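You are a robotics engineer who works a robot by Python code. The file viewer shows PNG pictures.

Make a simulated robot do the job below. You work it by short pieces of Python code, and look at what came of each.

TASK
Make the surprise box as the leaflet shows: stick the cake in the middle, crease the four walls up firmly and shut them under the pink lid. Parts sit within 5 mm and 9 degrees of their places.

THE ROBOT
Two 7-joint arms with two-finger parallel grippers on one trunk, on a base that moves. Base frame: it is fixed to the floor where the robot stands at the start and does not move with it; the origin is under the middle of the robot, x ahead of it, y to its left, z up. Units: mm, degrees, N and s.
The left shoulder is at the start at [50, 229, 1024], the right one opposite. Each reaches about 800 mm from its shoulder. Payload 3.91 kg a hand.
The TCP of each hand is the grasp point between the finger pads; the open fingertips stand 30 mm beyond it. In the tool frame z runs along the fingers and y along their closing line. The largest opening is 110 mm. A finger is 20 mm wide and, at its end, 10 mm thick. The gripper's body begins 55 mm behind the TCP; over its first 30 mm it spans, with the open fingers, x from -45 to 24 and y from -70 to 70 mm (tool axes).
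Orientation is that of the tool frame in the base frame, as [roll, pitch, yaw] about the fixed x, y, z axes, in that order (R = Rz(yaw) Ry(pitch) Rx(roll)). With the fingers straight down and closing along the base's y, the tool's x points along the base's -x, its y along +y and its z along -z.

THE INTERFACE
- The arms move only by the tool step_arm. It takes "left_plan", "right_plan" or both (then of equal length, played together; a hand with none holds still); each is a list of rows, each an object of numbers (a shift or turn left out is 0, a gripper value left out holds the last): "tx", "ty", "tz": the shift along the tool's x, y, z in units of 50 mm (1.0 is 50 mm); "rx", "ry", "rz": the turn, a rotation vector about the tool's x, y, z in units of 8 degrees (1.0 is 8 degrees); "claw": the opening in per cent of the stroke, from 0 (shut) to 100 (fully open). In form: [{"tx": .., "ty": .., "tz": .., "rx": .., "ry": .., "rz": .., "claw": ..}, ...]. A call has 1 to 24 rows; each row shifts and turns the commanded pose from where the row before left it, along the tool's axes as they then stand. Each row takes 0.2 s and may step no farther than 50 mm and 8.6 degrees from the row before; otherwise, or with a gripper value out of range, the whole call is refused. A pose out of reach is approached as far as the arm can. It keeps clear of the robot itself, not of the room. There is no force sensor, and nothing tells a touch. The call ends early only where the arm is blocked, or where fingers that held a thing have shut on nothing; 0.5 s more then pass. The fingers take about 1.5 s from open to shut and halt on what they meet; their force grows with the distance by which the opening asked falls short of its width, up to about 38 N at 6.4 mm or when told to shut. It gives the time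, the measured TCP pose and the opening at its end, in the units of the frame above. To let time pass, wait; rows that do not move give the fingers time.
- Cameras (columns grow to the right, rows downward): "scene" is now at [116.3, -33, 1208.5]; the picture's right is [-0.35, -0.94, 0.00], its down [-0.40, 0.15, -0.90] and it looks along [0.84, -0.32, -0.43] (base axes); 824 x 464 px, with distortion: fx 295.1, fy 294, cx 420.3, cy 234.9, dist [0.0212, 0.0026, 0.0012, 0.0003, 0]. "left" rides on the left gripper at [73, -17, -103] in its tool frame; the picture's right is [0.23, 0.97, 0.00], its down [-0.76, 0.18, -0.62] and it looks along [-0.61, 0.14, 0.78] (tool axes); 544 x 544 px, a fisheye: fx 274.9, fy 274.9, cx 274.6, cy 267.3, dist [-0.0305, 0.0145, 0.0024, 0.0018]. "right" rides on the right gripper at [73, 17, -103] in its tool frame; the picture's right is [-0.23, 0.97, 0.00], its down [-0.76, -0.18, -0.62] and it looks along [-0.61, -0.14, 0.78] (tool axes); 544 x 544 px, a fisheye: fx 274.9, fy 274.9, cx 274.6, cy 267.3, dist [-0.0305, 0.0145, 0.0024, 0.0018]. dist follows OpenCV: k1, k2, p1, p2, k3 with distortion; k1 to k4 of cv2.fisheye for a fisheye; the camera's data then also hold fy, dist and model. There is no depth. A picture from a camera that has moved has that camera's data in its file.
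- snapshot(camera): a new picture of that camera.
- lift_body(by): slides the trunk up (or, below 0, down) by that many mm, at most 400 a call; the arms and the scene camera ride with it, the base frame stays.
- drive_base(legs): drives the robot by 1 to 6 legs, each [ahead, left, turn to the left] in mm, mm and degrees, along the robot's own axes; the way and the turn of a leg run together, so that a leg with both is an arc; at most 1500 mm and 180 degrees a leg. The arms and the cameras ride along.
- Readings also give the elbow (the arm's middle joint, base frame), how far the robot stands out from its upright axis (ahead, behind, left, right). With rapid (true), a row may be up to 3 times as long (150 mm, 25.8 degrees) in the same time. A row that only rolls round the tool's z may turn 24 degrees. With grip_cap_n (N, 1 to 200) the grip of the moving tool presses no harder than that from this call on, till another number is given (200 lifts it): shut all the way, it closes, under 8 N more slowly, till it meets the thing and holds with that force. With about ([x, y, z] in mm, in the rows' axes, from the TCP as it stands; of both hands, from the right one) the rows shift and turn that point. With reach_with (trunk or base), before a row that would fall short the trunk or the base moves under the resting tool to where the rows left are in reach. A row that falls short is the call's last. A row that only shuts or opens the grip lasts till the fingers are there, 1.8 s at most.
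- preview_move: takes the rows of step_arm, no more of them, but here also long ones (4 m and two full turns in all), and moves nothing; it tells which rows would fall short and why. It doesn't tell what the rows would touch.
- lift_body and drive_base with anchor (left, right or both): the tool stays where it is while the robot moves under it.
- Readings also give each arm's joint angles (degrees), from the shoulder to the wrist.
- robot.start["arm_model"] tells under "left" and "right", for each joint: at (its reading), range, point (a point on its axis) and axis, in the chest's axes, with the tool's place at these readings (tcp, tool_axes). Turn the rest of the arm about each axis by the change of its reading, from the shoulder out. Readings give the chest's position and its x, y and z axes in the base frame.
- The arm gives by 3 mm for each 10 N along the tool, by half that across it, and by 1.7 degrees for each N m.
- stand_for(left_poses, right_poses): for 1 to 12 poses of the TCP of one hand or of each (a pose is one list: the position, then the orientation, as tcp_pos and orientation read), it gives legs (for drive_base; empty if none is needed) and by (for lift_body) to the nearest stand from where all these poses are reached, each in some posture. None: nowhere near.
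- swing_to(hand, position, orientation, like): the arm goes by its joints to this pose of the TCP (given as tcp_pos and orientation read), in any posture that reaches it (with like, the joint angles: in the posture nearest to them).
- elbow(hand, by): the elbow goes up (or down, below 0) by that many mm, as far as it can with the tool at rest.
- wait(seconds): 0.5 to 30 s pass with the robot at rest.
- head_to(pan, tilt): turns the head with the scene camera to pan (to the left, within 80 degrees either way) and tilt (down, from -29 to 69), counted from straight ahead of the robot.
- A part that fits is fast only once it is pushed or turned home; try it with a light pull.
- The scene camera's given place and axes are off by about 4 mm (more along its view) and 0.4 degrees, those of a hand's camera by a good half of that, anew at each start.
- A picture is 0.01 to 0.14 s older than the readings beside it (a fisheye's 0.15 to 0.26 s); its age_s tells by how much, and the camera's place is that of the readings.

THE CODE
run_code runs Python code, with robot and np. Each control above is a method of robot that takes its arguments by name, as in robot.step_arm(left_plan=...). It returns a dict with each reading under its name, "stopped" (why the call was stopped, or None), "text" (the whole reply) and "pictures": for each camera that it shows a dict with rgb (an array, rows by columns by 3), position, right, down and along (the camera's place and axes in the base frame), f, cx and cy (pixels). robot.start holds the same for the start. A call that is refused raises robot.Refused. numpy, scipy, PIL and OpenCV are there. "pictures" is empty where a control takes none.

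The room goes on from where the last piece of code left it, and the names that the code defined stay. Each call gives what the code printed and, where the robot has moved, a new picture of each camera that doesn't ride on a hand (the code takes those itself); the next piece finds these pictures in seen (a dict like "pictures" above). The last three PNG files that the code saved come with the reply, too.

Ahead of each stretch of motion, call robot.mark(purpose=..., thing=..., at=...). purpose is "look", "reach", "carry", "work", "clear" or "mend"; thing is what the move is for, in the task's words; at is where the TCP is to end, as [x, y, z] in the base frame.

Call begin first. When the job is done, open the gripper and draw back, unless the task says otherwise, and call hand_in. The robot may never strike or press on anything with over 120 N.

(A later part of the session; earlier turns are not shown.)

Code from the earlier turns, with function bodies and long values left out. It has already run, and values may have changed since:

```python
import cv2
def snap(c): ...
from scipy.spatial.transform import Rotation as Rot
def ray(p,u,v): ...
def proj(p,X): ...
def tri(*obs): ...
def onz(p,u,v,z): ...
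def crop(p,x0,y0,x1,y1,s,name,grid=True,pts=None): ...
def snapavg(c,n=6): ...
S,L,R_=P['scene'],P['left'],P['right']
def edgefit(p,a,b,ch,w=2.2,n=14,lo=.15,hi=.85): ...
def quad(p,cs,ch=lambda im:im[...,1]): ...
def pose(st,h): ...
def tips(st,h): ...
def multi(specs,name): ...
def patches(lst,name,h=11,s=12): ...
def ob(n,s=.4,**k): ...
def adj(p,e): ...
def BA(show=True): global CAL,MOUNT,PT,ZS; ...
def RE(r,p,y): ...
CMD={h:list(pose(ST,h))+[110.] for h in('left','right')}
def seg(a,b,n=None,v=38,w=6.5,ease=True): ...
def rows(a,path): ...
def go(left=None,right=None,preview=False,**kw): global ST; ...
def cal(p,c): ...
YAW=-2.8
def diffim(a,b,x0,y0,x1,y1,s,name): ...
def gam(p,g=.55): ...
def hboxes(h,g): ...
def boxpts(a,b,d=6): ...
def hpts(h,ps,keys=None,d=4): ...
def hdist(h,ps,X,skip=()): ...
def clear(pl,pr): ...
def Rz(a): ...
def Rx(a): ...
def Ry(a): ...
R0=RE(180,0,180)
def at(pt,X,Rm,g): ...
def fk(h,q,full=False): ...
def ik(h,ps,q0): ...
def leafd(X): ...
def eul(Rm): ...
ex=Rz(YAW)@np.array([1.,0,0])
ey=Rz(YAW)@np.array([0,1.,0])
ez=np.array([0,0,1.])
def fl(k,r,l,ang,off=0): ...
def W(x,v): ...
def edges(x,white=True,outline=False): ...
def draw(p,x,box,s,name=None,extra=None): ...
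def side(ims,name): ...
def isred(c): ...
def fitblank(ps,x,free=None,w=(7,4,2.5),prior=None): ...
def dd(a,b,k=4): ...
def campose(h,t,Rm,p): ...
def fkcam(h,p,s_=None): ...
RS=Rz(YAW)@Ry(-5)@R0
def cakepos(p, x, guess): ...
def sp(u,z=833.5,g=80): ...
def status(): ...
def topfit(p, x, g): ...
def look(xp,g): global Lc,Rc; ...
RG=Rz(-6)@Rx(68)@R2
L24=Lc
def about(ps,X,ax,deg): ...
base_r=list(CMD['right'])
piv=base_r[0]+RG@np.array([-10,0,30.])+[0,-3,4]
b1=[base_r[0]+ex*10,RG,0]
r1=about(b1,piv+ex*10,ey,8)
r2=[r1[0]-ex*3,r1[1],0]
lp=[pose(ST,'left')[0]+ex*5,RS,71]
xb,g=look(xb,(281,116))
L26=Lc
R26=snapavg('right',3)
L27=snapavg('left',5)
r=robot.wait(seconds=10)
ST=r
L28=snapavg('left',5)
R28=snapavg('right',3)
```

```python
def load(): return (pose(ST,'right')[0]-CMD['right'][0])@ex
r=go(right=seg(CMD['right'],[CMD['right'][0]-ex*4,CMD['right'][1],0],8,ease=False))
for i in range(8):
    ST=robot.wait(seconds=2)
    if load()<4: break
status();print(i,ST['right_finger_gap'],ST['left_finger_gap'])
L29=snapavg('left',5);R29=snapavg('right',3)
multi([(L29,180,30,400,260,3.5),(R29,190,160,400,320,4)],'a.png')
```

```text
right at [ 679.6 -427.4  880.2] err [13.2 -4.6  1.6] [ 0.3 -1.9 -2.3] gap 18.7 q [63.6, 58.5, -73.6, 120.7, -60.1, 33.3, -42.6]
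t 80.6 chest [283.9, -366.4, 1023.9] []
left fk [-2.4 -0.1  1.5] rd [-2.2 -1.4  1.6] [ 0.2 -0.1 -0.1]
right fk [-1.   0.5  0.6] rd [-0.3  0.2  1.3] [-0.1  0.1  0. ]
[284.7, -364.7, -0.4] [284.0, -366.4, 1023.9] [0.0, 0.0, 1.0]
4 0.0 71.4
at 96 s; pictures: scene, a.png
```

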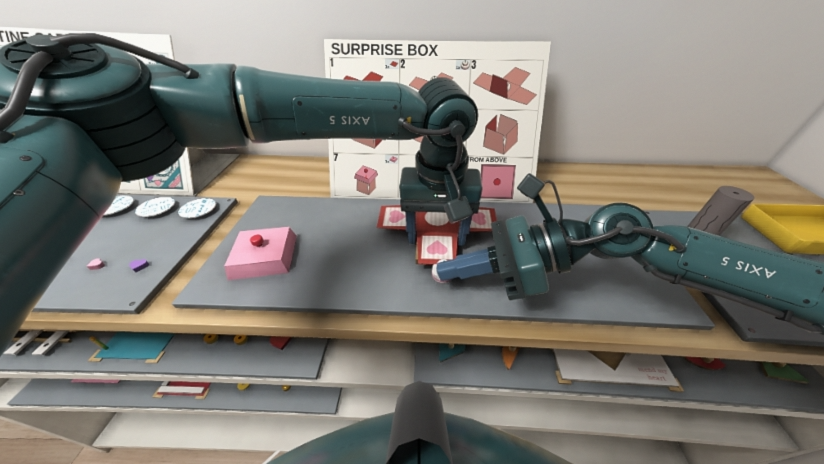

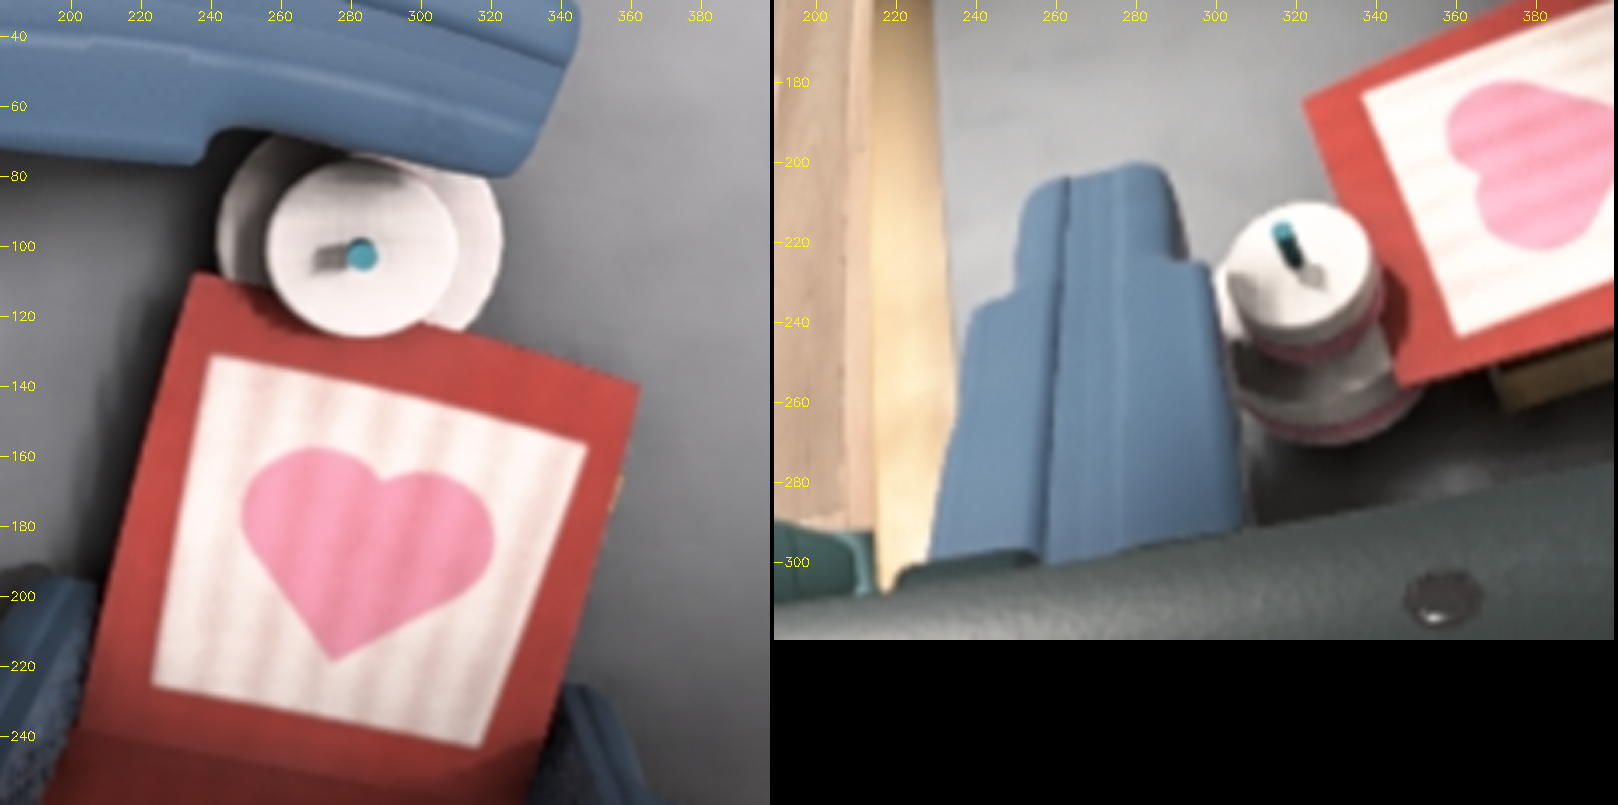

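```python
st29=ST;print(ST['text'])
xb=fitblank([fkcam('left',L29)],[803,-401,855,0,-1,-3,-3,0,0,0],free=list(range(7)),w=(12,7,4,2.5))
xr=fitblank([fkcam('right',R29)],xb+[0,3,0,0,0,0,0,0,0,0],free=list(range(7)),w=(12,7,4,2.5))
def inflap(p,x):
    Rb=Rot.from_euler('xyz',x[3:6],degrees=True).as_matrix()@Ry(x[6]);h=W(x,[-35,0,0]);q=dict(p)
    q['position']=Rb.T@(p['position']-h)+[-35,0,0]
    for k in('right','down','along'): q[k]=Rb.T@p[k]
    return q
ql,qr=inflap(fkcam('left',L29),xb),inflap(fkcam('right',R29),xr)
print('candle top',tri((ql,283,103),(qr,316.5,217)),'top centre',tri((ql,283.3,100),(qr,320.3,225.3)))
side([draw(fkcam('left',L29),xb,(120,30,400,320),3),draw(fkcam('right',R29),xr,(220,100,520,390),3)],'a.png')
S29=snapavg('scene',4);crop(S29,400,200,510,290,10,'b.png')
```

```text
time: 91.0
left_tcp_pos: [757.0, -398.8, 873.0]
left_orientation: [179.8, 5.1, 177.1]
left_finger_gap: 71.4
left_joint angles: [104.1, 7.7, -101.3, 83.3, -79.8, 81.0, -108.7]
left_elbow: [635.7, -115.5, 1096.3]
right_tcp_pos: [666.1, -422.6, 879.9]
right_orientation: [-159.8, -66.1, 65.4]
right_finger_gap: 0.0
right_joint angles: [63.6, 58.5, -73.9, 121.7, -59.1, 35.0, -42.2]
right_elbow: [493.4, -850.1, 951.4]
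trunk travel left (down, up): [-244.0, 259.0]
robot x, y, heading: [284.7, -364.7, -0.4]
stands out: [513.0, 295.0, 312.0, 548.0]
chest position: [284.0, -366.4, 1023.9]
chest axes: [[1.0, -0.0039, 0.0], [0.0039, 1.0, 0.0], [0.0, 0.0, 1.0]]
head pan, tilt: [0.0, 42.0]
fit [ 802.  -400.5  857.2   -0.4   -4.5   -2.8   -0.3    0.     0.     0. ] n [28, 10, 0, 8] rms 0.16
fit [ 802.  -397.1  858.2   -0.3   -4.2   -2.8   -1.2    0.     0.     0. ] n [28, 14, 5, 0] rms 0.17
candle top (array([-111.2,  -10.2,   17.4]), [0.2, 0.2]) top centre (array([-111.8,   -9.9,    9. ]), [0.3, 0.3])
at 97 s; pictures: a.png, b.png
```

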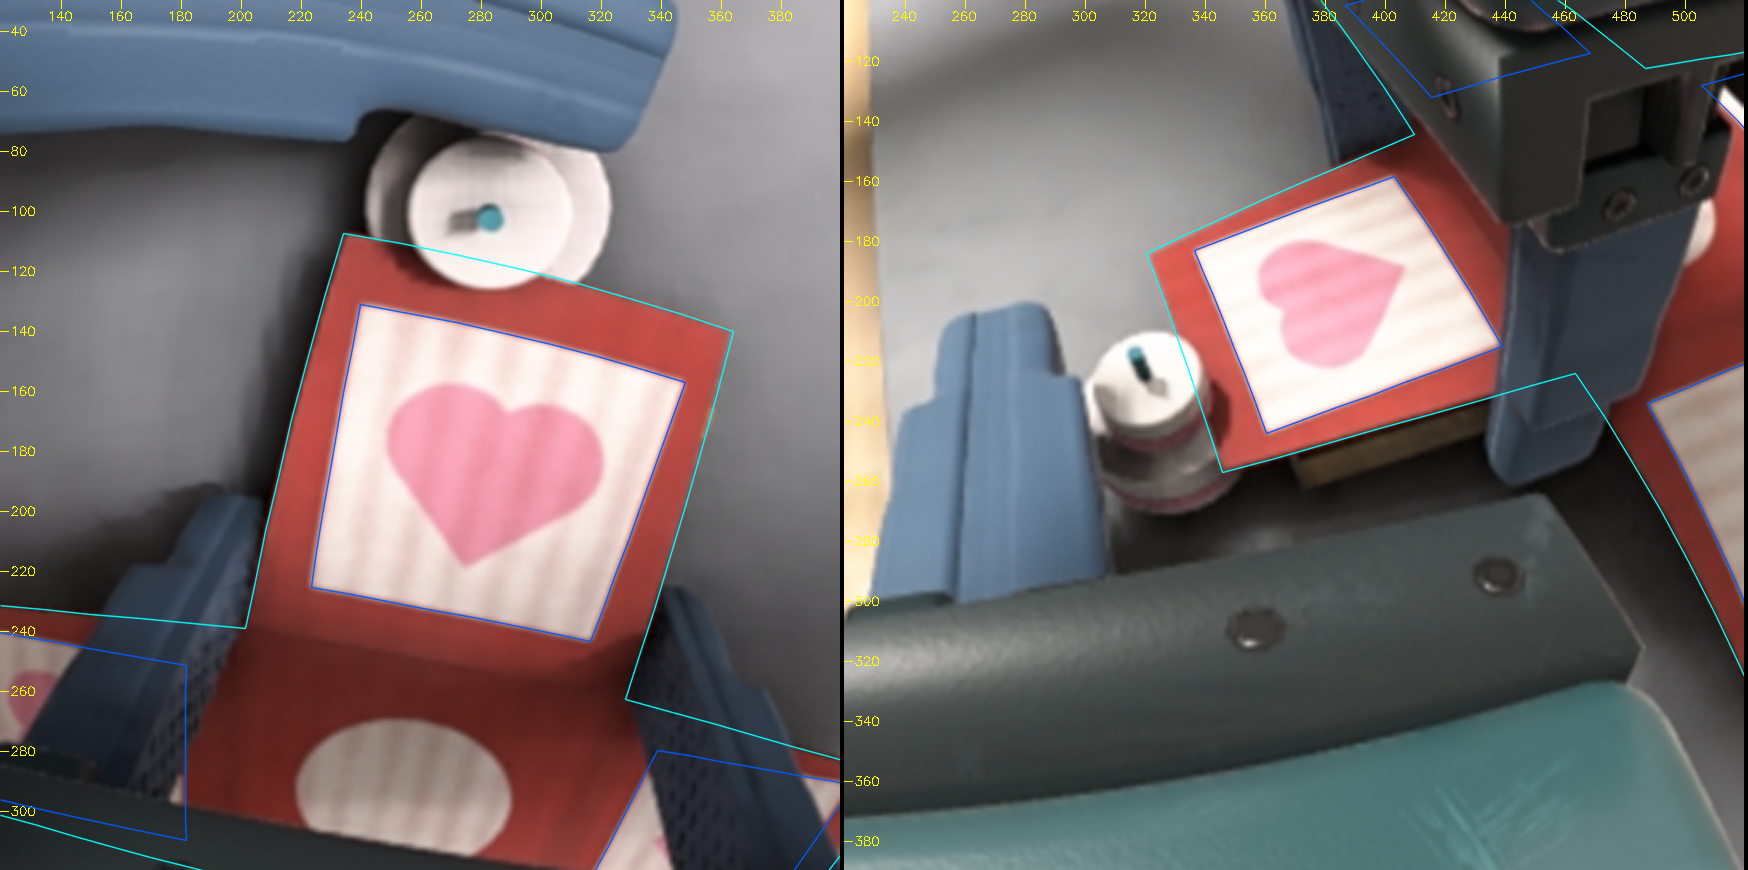

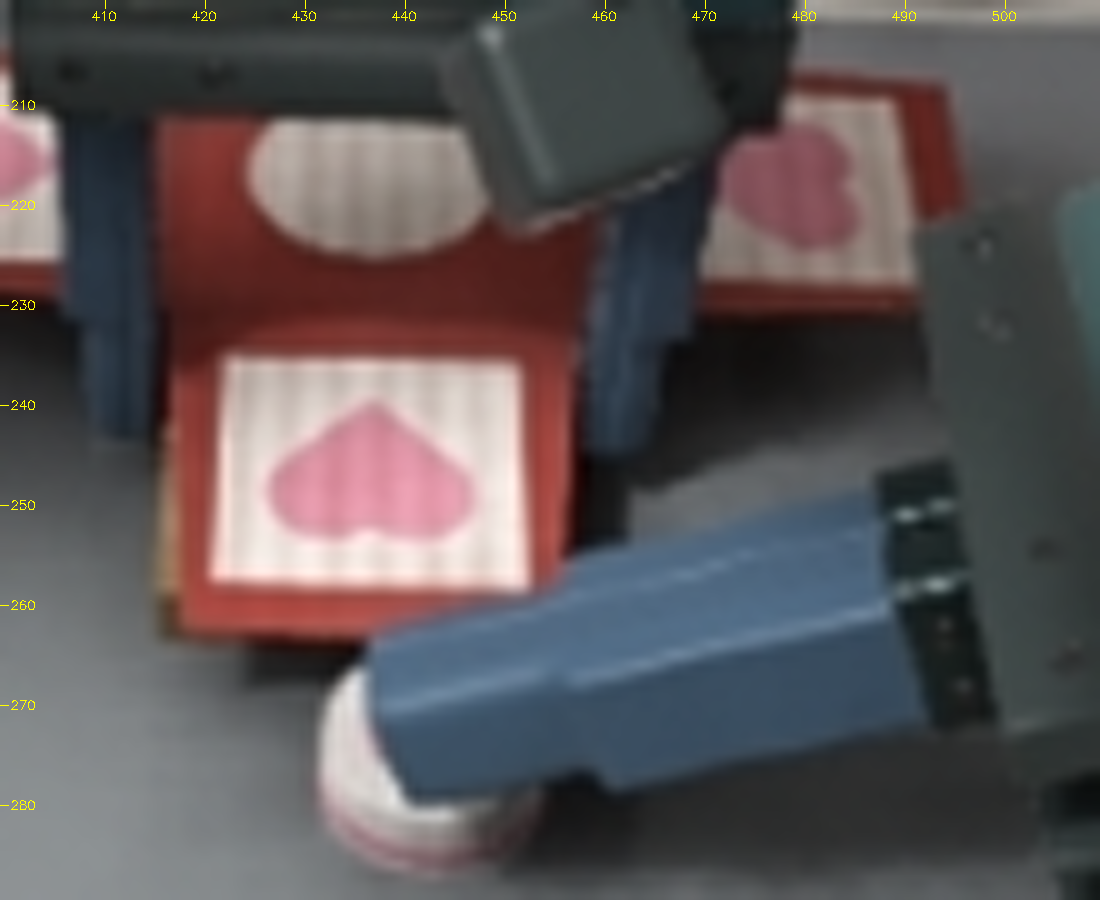

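```python
ckr=W(xr,fl('near',112.2,10,xr[6]));ckl=W(xb,fl('near',112.2,10,xb[6]));print(ckr,ckl)
gp=at((-10,0,30),[ckr[0]+.6,ckr[1]+1.6,849.3],RG,40)
a=[CMD['right'][0]+[2,0,12],CMD['right'][1],10];b=[gp[0]+[0,0,20],RG,40]
robot.mark(purpose='mend',thing='cake',at=gp[0].tolist())
r=go(right=seg(CMD['right'],a,2)+seg(a,b,3)+seg(b,gp,3)+[[gp[0],RG,0]]);status();st30=r
L30=snapavg('left',3);R30=snapavg('right',3)
multi([(L30,180,30,400,260,3.5),(R30,190,160,400,320,4)],'a.png')
crop(snapavg('scene',3),400,220,510,300,10,'b.png')
```

```text
[ 689.93286618 -401.69291577  848.29670279] [ 689.77670977 -405.04706193  847.99863204]
right at [ 687.8 -425.3  872.3] err [-0.2 -1.3  2.5] [-0.2  0.2  0.1] gap 18.8 q [61.4, 57.0, -72.4, 118.6, -61.3, 34.1, -49.8]
t 99.8 chest [283.9, -366.4, 1023.9] []
left fk [-1.6  0.1  1.7] rd [-1.7 -1.3  1.7] [-0.  -0.2 -0. ]
right fk [-1.5  0.1  0.2] rd [-0.2 -1.3  2.5] [-0.2  0.2  0.1]
[284.7, -364.7, -0.4] [283.9, -366.4, 1023.9] [-0.0001, 0.0, 1.0]
at 100 s; pictures: scene, a.png, b.png
```

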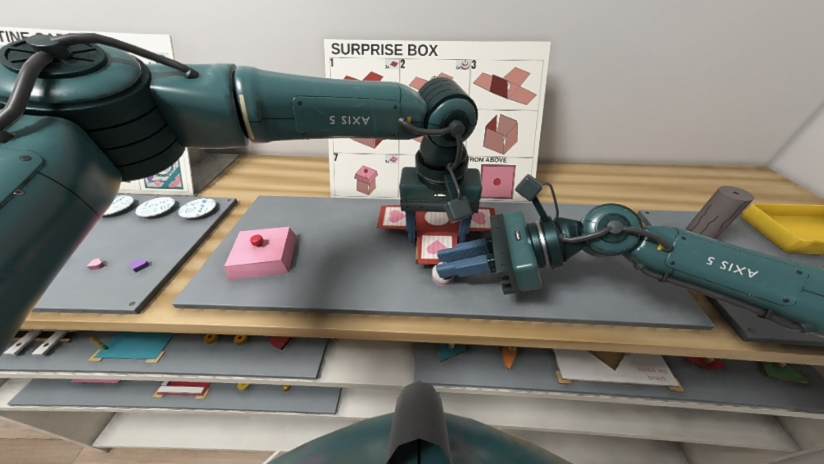

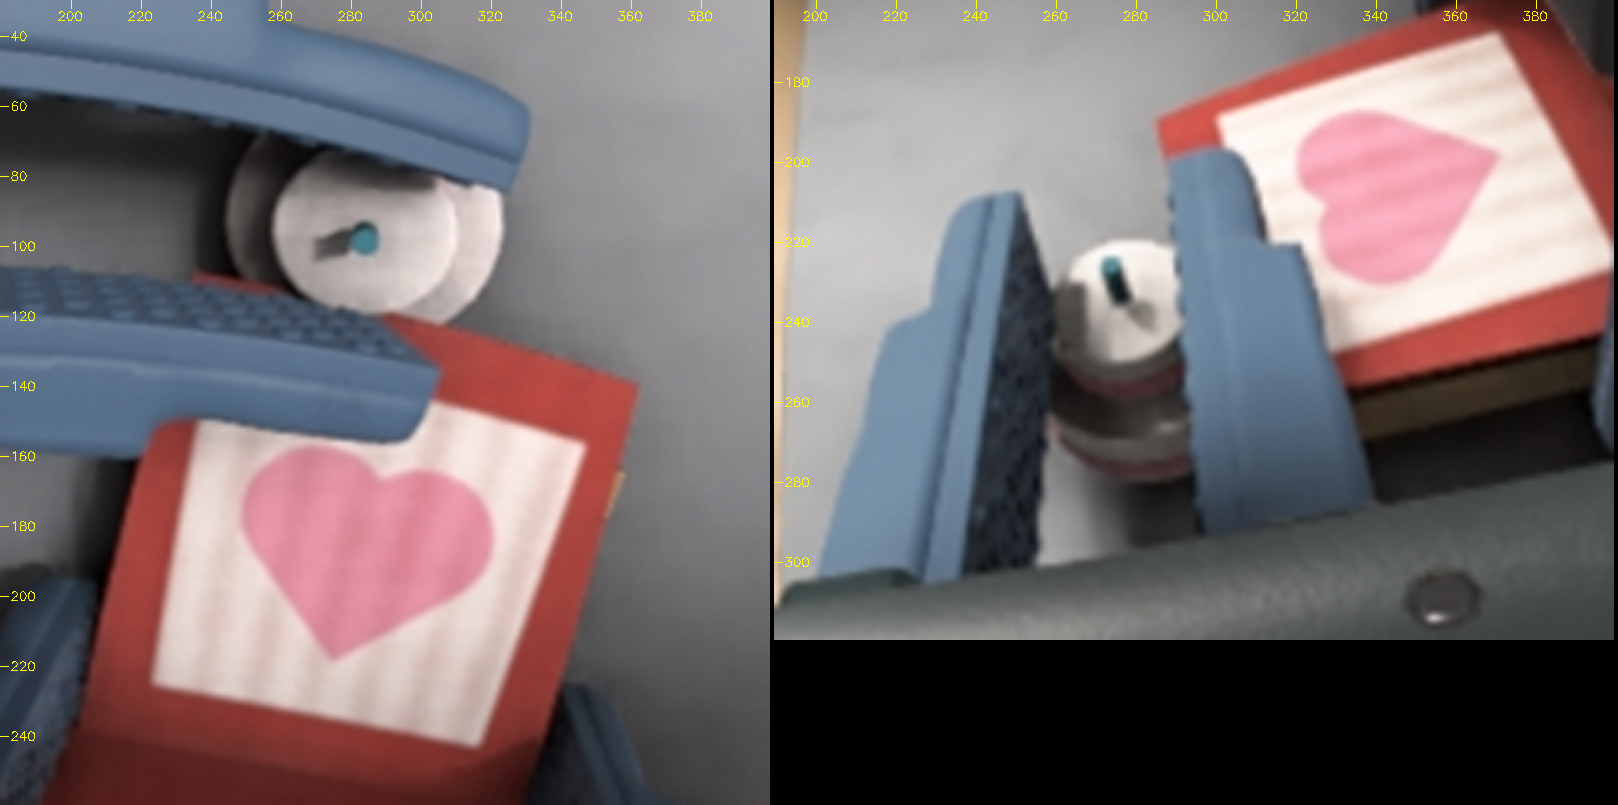

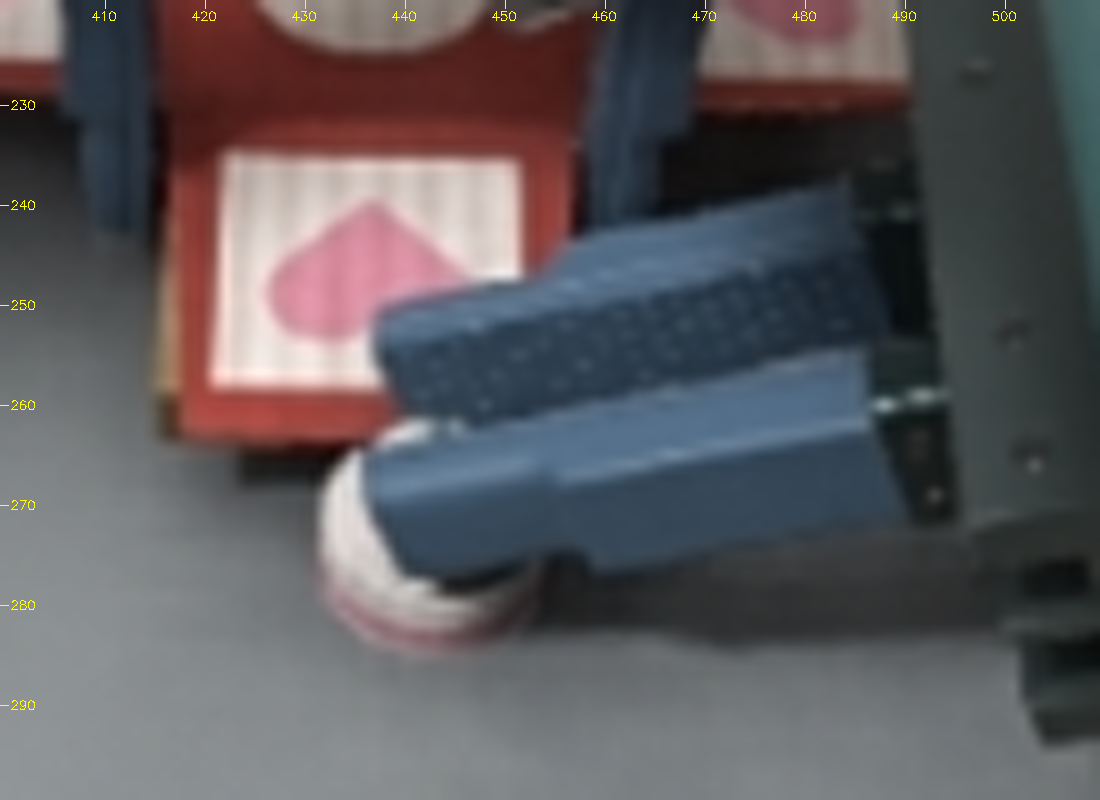

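```python
rt=[CMD['right'][0]-ex*17,RG,0]
robot.mark(purpose='mend',thing='cake, drawn off the near wall',at=rt[0].tolist())
r=go(right=seg(CMD['right'],rt,6));status();st31=r
L31=snapavg('left',4);R31=snapavg('right',4);S31=snapavg('scene',4)
multi([(L31,180,10,400,260,3.5),(R31,190,160,400,320,4)],'a.png')
crop(S31,400,220,510,310,10,'b.png')
```

```text
right at [ 672.1 -423.2  871. ] err [1.1 0.  1.2] [-0.1  0.1 -0. ] gap 18.8 q [61.3, 58.8, -73.3, 122.3, -63.5, 32.1, -47.4]
t 101.3 chest [284.0, -366.4, 1023.9] []
left fk [-2.4 -0.1  1.5] rd [-2.3 -1.4  1.5] [ 0.1 -0.1  0. ]
right fk [-0.7 -0.   0.8] rd [1.1 0.  1.2] [-0.1  0.1 -0. ]
[284.7, -364.7, -0.4] [284.0, -366.4, 1023.9] [0.0, 0.0, 1.0]
at 101 s; pictures: scene, a.png, b.png
```

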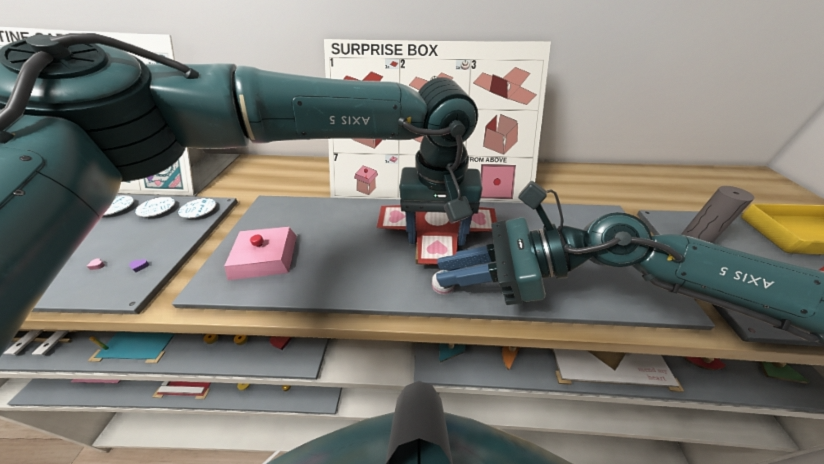

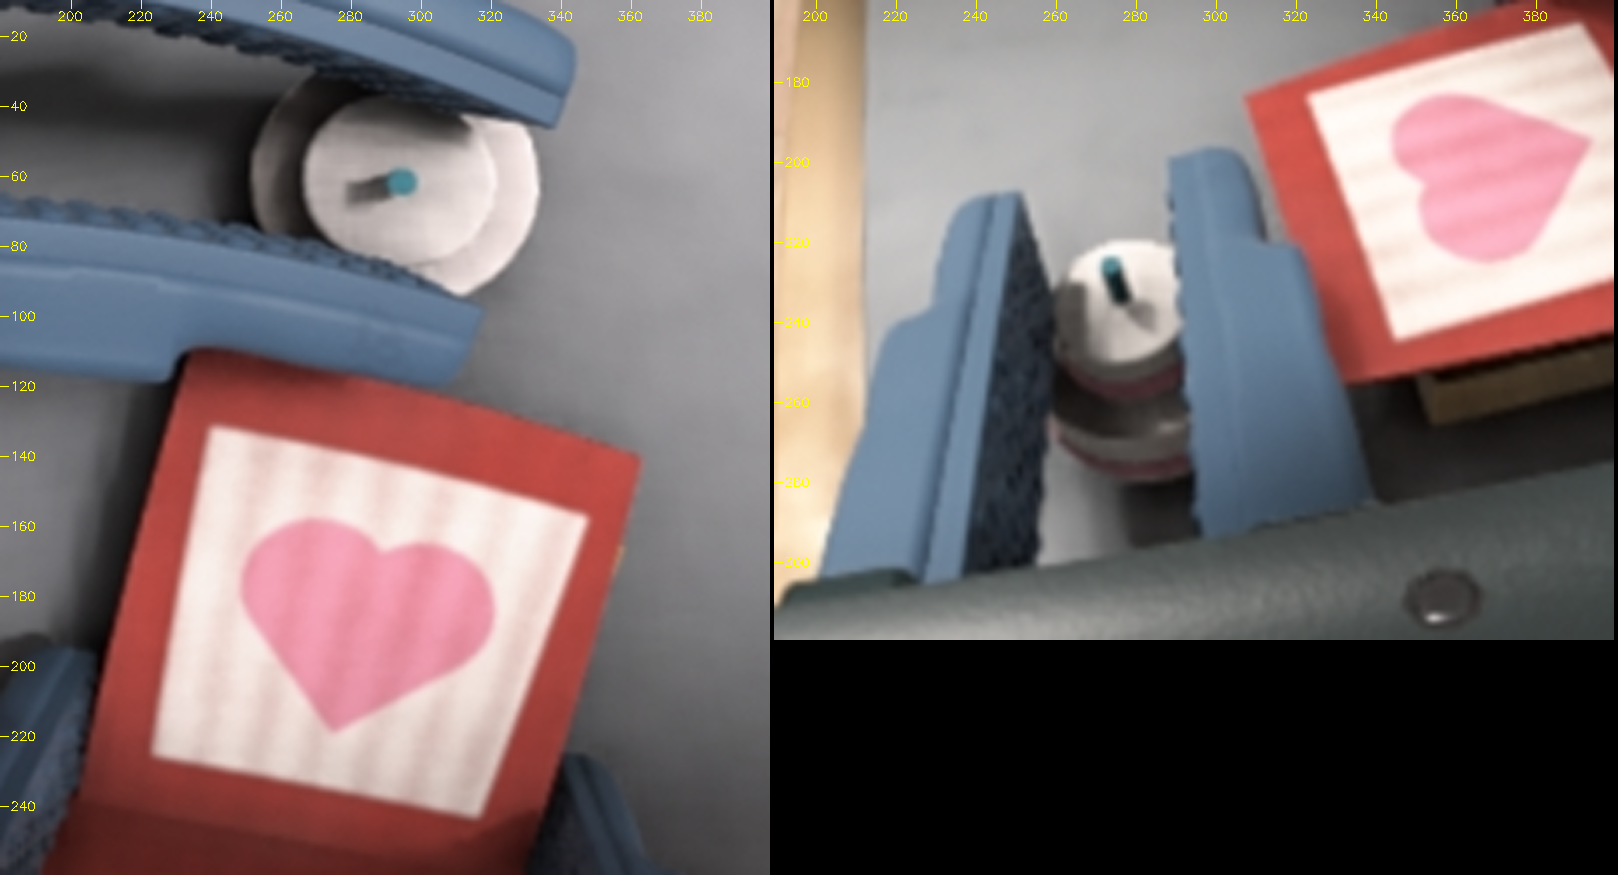

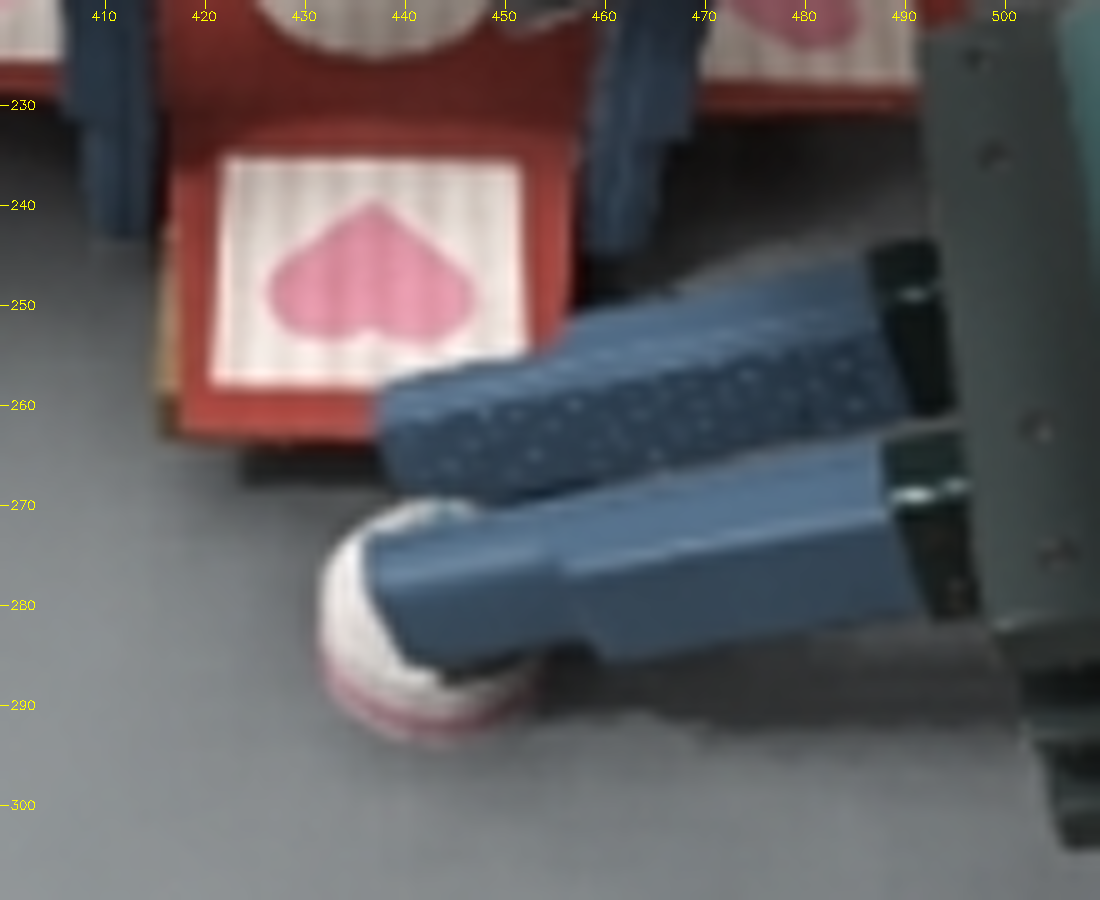

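```python
q=cal(S31,'scene');q0=cal(S,'scene')
patches([[(S31,173,302.5),(S31,712.5,325.5),(S31,258.5,195.5),(S31,131.5,303.3),(S31,751.4,329.9)],[(S,164,311),(S,721.7,335.6),(S,254.5,199),(S,131.5,303.3),(S,751.4,329.9)]],'a.png')
def track(a,b,u,v,du,dv,h=9):
    A=cv2.getRectSubPix(a['rgb'],(2*h+1,2*h+1),(u,v)).astype(float);best=[]
    for x_ in np.arange(-3,3.01,.1):
        for y_ in np.arange(-3,3.01,.1):
            B=cv2.getRectSubPix(b['rgb'],(2*h+1,2*h+1),(u+du+x_,v+dv+y_),patchType=cv2.CV_32F);best.append((np.mean((A/A.mean((0,1))-B/B.mean((0,1)))**2),u+du+x_,v+dv+y_))
    return min(best)[1:]
for u,v,du,dv in((164,311,9,-8.5),(721.7,335.6,-9.2,-10),(254.5,199,4,-3.5),(131.5,303.3,0,0),(751.4,329.9,0,0)):
    uv=track(S,S31,u,v,du,dv);print(np.round(uv,1),onz(q,*uv,829)-onz(q0,u,v,829))
xb=fitblank([fkcam('left',L31)],xb,free=list(range(7)));xr=fitblank([fkcam('right',R31)],xr,free=list(range(7)))
ql,qr=inflap(fkcam('left',L31),xb),inflap(fkcam('right',R31),xr)
Rb=Rot.from_euler('xyz',xr[3:6],degrees=True).as_matrix()@Ry(xr[6]);h=W(xr,[-35,0,0]);t,Rm=fk('right',ST['right_joint angles'])
for n,a,b in(('candle',(294.6,61.5),(273.8,226)),('top',(293.8,61),(276.3,234.8))):
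    X,e=tri((ql,*a),(qr,*b));X=h+Rb@(X+[35,0,0]);print(n,X.round(1),e,(Rm.T@(X-t)).round(1))
```

```text
[171.2 303.6] [12.1 -1.8  0. ]
[709.5 325.6] [14.2  4.5  0. ]
[255.5 198.4] [ 2.5 -0.8  0. ]
[131.7 303.3] [0.2 0.1 0. ]
[751.4 330. ] [ 0.1 -0.2  0. ]
fit [ 802.  -400.5  857.2   -0.4   -4.5   -2.8    0.3    0.     0.     0. ] n [28, 10, 0, 8] rms 0.15
fit [ 801.7 -397.4  857.1   -0.3   -4.3   -2.8   -0.4    0.     0.     0. ] n [28, 18, 5, 2] rms 0.17
candle [ 672.7 -401.   860.7] [0.1, 0.1] [-0.8  0.  24.5]
top [ 672.5 -401.   852.5] [0.0, 0.0] [-8.4 -0.2 27.5]
at 101 s; pictures: a.png
```

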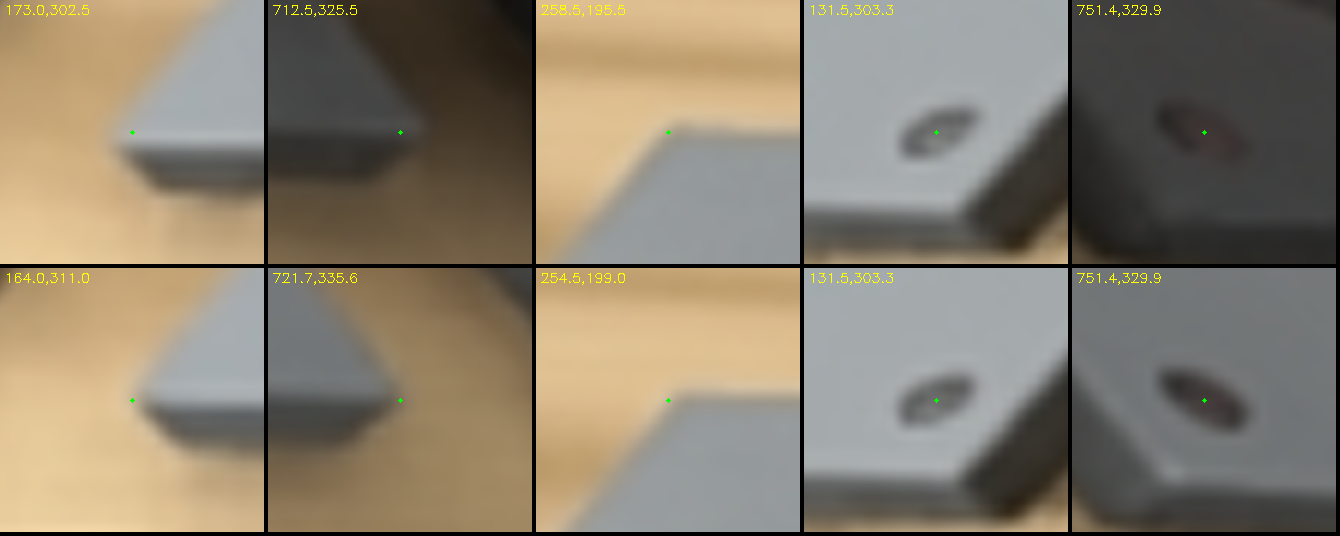

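```python
CT=np.array([-8.4,-.2,27.5]);zc_mat=CMD['right'][0][2]
tl,Rl=fk('left',ST['left_joint angles'])
Rb=Rot.from_euler('xyz',xb[3:6],degrees=True).as_matrix()
D=Rz(YAW)@Rb.T
def place(c): return [CMD['left'][0]+(np.array(c)+D@(tl-xb[:3])-tl),D@CMD['left'][1],0]
p1=place([746.3,-397,851]);p2=place([746.3,-397,842.8])
print(p2[0],hpts('left',p2)[:,2].min())
ra=[CMD['right'][0]+[-3,-12,22],RG,0];rb=[CMD['right'][0]+[0,-75,42],RG,0]
pr=seg(CMD['right'],ra,2)+seg(ra,rb,3)
pl_=[CMD['left']]*4+seg(CMD['left'],p1,4)+seg(p1,p2,3)
print([clear([a[0],a[1],71],[b[0],b[1],19])[0] for a,b in zip(pl_,pr+[rb]*10)])
robot.mark(purpose='mend',thing='box blank, back on its block',at=p2[0].tolist())
r=go(left=pl_,right=pr);status();st32=r
L32=snapavg('left',4);R32=snapavg('right',4);S32=snapavg('scene',4)
XH=np.array([746.3,-397,842.5,0,0,YAW,0,0,0,0])
xb=fitblank([fkcam('left',L32)],XH,free=list(range(7)));xr=fitblank([fkcam('right',R32)],XH,free=list(range(7)));xs=fitblank([cal(S32,'scene')],XH,free=[0,1,5])
side([draw(fkcam('left',L32),xb,(120,30,400,320),3),draw(fkcam('right',R32),xr,(200,60,500,350),3)],'a.png')
```

```text
[ 704.83911777 -394.05963843  860.51256838] 830.3663907152954
[25.9, 31.8, 38.0, 39.9, 32.7, 24.6, 22.8, 22.7, 21.3, 19.8, 19.0]
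left at [ 703.1 -396.1  862.9] err [-1.7 -2.   2.4] [-0.1 -0.  -0.1] gap 71.3 q [104.5, 9.8, -101.6, 93.2, -76.6, 80.5, -101.8]
right at [ 670.5 -498.6  913.3] err [-0.5 -0.4  1.5] [-0.1  0.1 -0. ] gap 18.8 q [61.5, 71.4, -65.5, 122.2, -45.9, 42.4, -59.3]
t 103.9 chest [283.9, -366.4, 1023.6] []
left fk [-2.5 -0.5  1.4] rd [-1.7 -2.   2.4] [-0.1 -0.  -0.1]
right fk [-1.2  0.8  1.6] rd [-0.5 -0.4  1.5] [-0.1  0.1 -0. ]
[284.7, -364.7, -0.4] [283.9, -366.4, 1023.6] [-0.0001, 0.0, 1.0]
fit [ 746.1 -397.5  842.7   -0.2    0.2   -2.8    0.2    0.     0.     0. ] n [28, 10, 0, 8] rms 0.16
fit [ 747.4 -393.8  843.8    0.    -0.1   -2.8    0.4    0.     0.     0. ] n [15, 28, 28, 10] rms 0.15
fit [ 747.4 -397.7  842.5    0.     0.    -2.7    0.     0.     0.     0. ] n [28, 5, 0, 13] rms 0.19
at 104 s; pictures: scene, a.png
```

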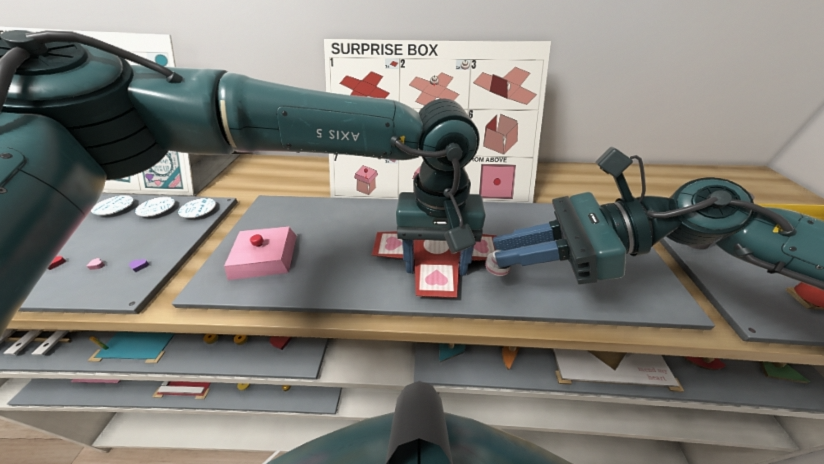

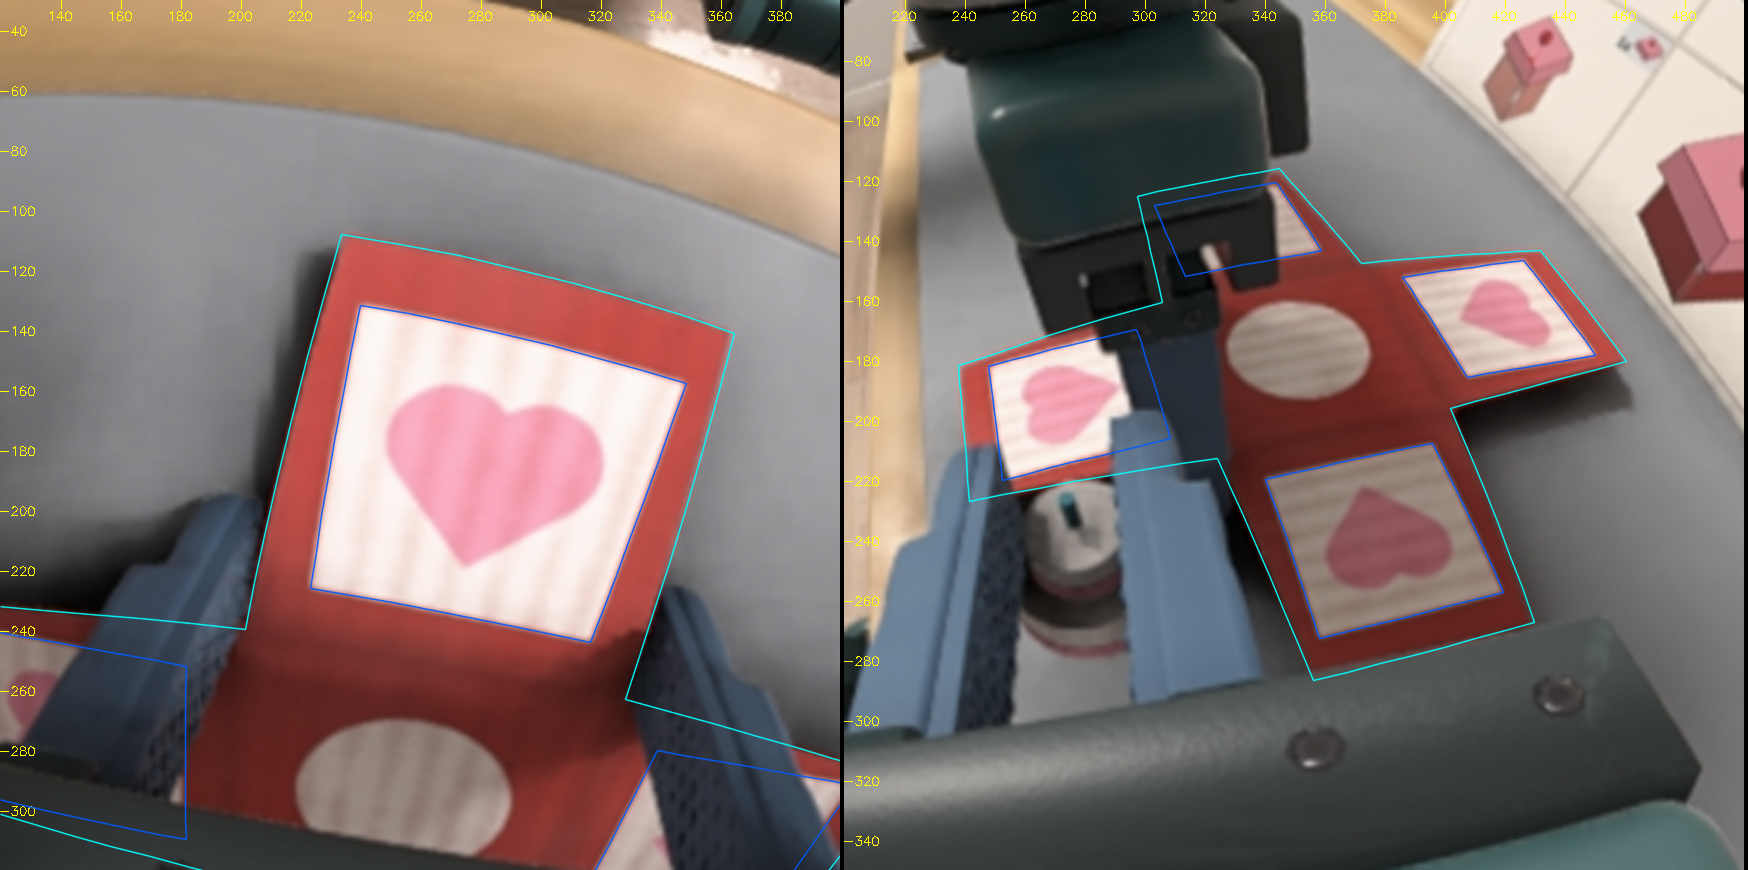

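```python
RLH=Rz(YAW)@Rx(-60)@R0
CL=np.array([746.1,-397.5,842.7]);CR=np.array([747.4,-393.8,843.8])
LE=(0,10,30)
print(RLH@np.array([0,1.,0]))
holdL=at(LE,CL+ey*7+ez*22.6,RLH,0)
waitL=at(LE,CL+ey*95+ez*60,RLH,0)
print(ik('left',holdL,ST['left_joint angles']),ik('left',waitL,ST['left_joint angles']))
l0=[CMD['left'][0],CMD['left'][1],84];l1=[CMD['left'][0]+[-5,0,6],CMD['left'][1],84];l2=[CMD['left'][0]+[-5,3,42],CMD['left'][1],84]
pl_=[l0,l1,l2]+seg(l2,waitL,10)
above=at(CT,CR+ez*(22.6+9),RG,0);above[0]-=[-1.2,.8,1.6]
mid=[above[0]+[-8,-10,18],RG,0]
pr=[CMD['right']]*8+seg(CMD['right'],mid,4)+seg(mid,above,2)
print([clear([a[0],a[1],84],[b[0],b[1],19])[0] for a,b in zip(pl_+[waitL],pr)],[hpts('left',[a[0],a[1],max(a[2],84-14*max(0,i-5))])[:,2].min().round() for i,a in enumerate(pl_)])
pv=go(left=pl_,right=pr,preview=True)
pv=go(left=pl_+seg(waitL,holdL),right=[[CMD['right'][0]+[0,-40,0],RG,0]],preview=True)
```

```text
[ 0.02442488  0.49940307 -0.8660254 ]
(array([  74. ,   38.4,  -75.9,   98.7,  -61. ,   48.7, -138.6]), 0.0, array([582.,  39., 958.])) (array([  77.4,   50.4,  -73.5,   99.3,  -50.1,   57.7, -146.5]), 0.0, array([544.,  88., 983.]))
[17.8, 17.3, 20.5, 28.1, 38.4, 51.6, 61.7, 75.6, 75.2, 70.2, 66.9, 67.8, 78.4, 80.5] [np.float64(830.0), np.float64(836.0), np.float64(872.0), np.float64(871.0), np.float64(868.0), np.float64(866.0), np.float64(867.0), np.float64(869.0), np.float64(875.0), np.float64(882.0), np.float64(891.0), np.float64(900.0), np.float64(903.0)]
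every row is in reach
every row is in reach
at 104 s; pictures: scene
```

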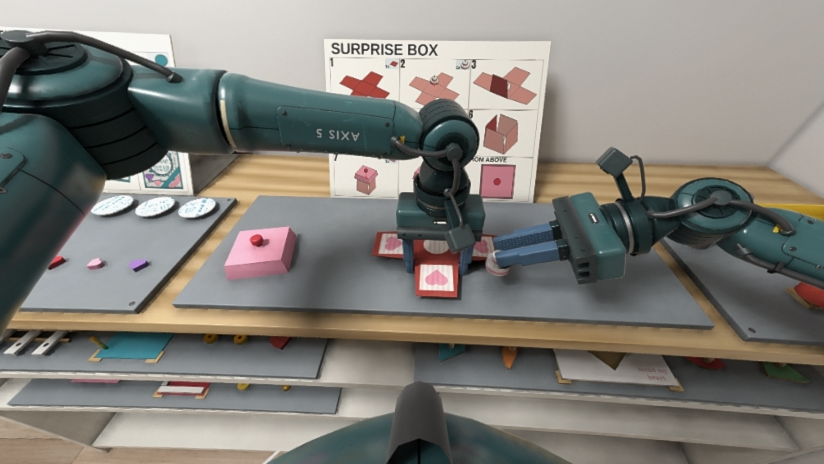

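```python
robot.mark(purpose='carry',thing='cake',at=(above[0]-[0,0,9]).tolist())
r=go(left=pl_,right=pr);status();st33=r
L33=snapavg('left',4);R33=snapavg('right',4);S33=snapavg('scene',4)
xb=fitblank([fkcam('left',L33)],xb,free=list(range(7)),w=(10,6,4,2.5));xr=fitblank([fkcam('right',R33)],xr,free=list(range(7)));xs=fitblank([cal(S33,'scene')],XH,free=[0,1,2,5])
side([draw(fkcam('left',L33),xb,(60,100,330,370),3.3),draw(fkcam('right',R33),xr,(150,110,420,380),3.3)],'a.png')
multi([(L33,120,160,220,260,8),(R33,230,200,330,300,8)],'b.png')
```

```text
left at [ 749.5 -281.4  927.9] err [-2.3  0.3  1.5] [ 0.1 -0.2  0.1] gap 44.9 q [79.3, 51.2, -75.6, 100.1, -48.7, 56.9, -146.9]
right at [ 745.7 -415.6  893.1] err [-0.8  1.2  1.2] [-0.1  0.1  0.1] gap 18.8 q [66.8, 49.5, -70.8, 106.2, -57.3, 40.5, -51.4]
t 107.4 chest [283.5, -366.6, 1021.9] []
left fk [-3.7  0.5  1.3] rd [-2.3  0.3  1.5] [ 0.1 -0.2  0.1]
right fk [-1.2  0.3  1.9] rd [-0.8  1.2  1.2] [-0.1  0.1  0.1]
[284.7, -364.7, -0.4] [283.5, -366.6, 1021.9] [-0.0001, 0.0, 1.0]
fit [ 745.3 -398.9  844.9   -0.2   -0.9   -3.     0.2    0.     0.     0. ] n [28, 13, 28, 22] rms 0.19
fit [ 747.6 -393.9  844.1   -0.7   -0.3   -2.9   -1.5    0.     0.     0. ] n [13, 0, 28, 23] rms 0.21
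fit [ 746.7 -397.4  843.1    0.     0.    -2.8    0.     0.     0.     0. ] n [28, 21, 14, 27] rms 0.21
at 110 s; pictures: scene, a.png, b.png
```

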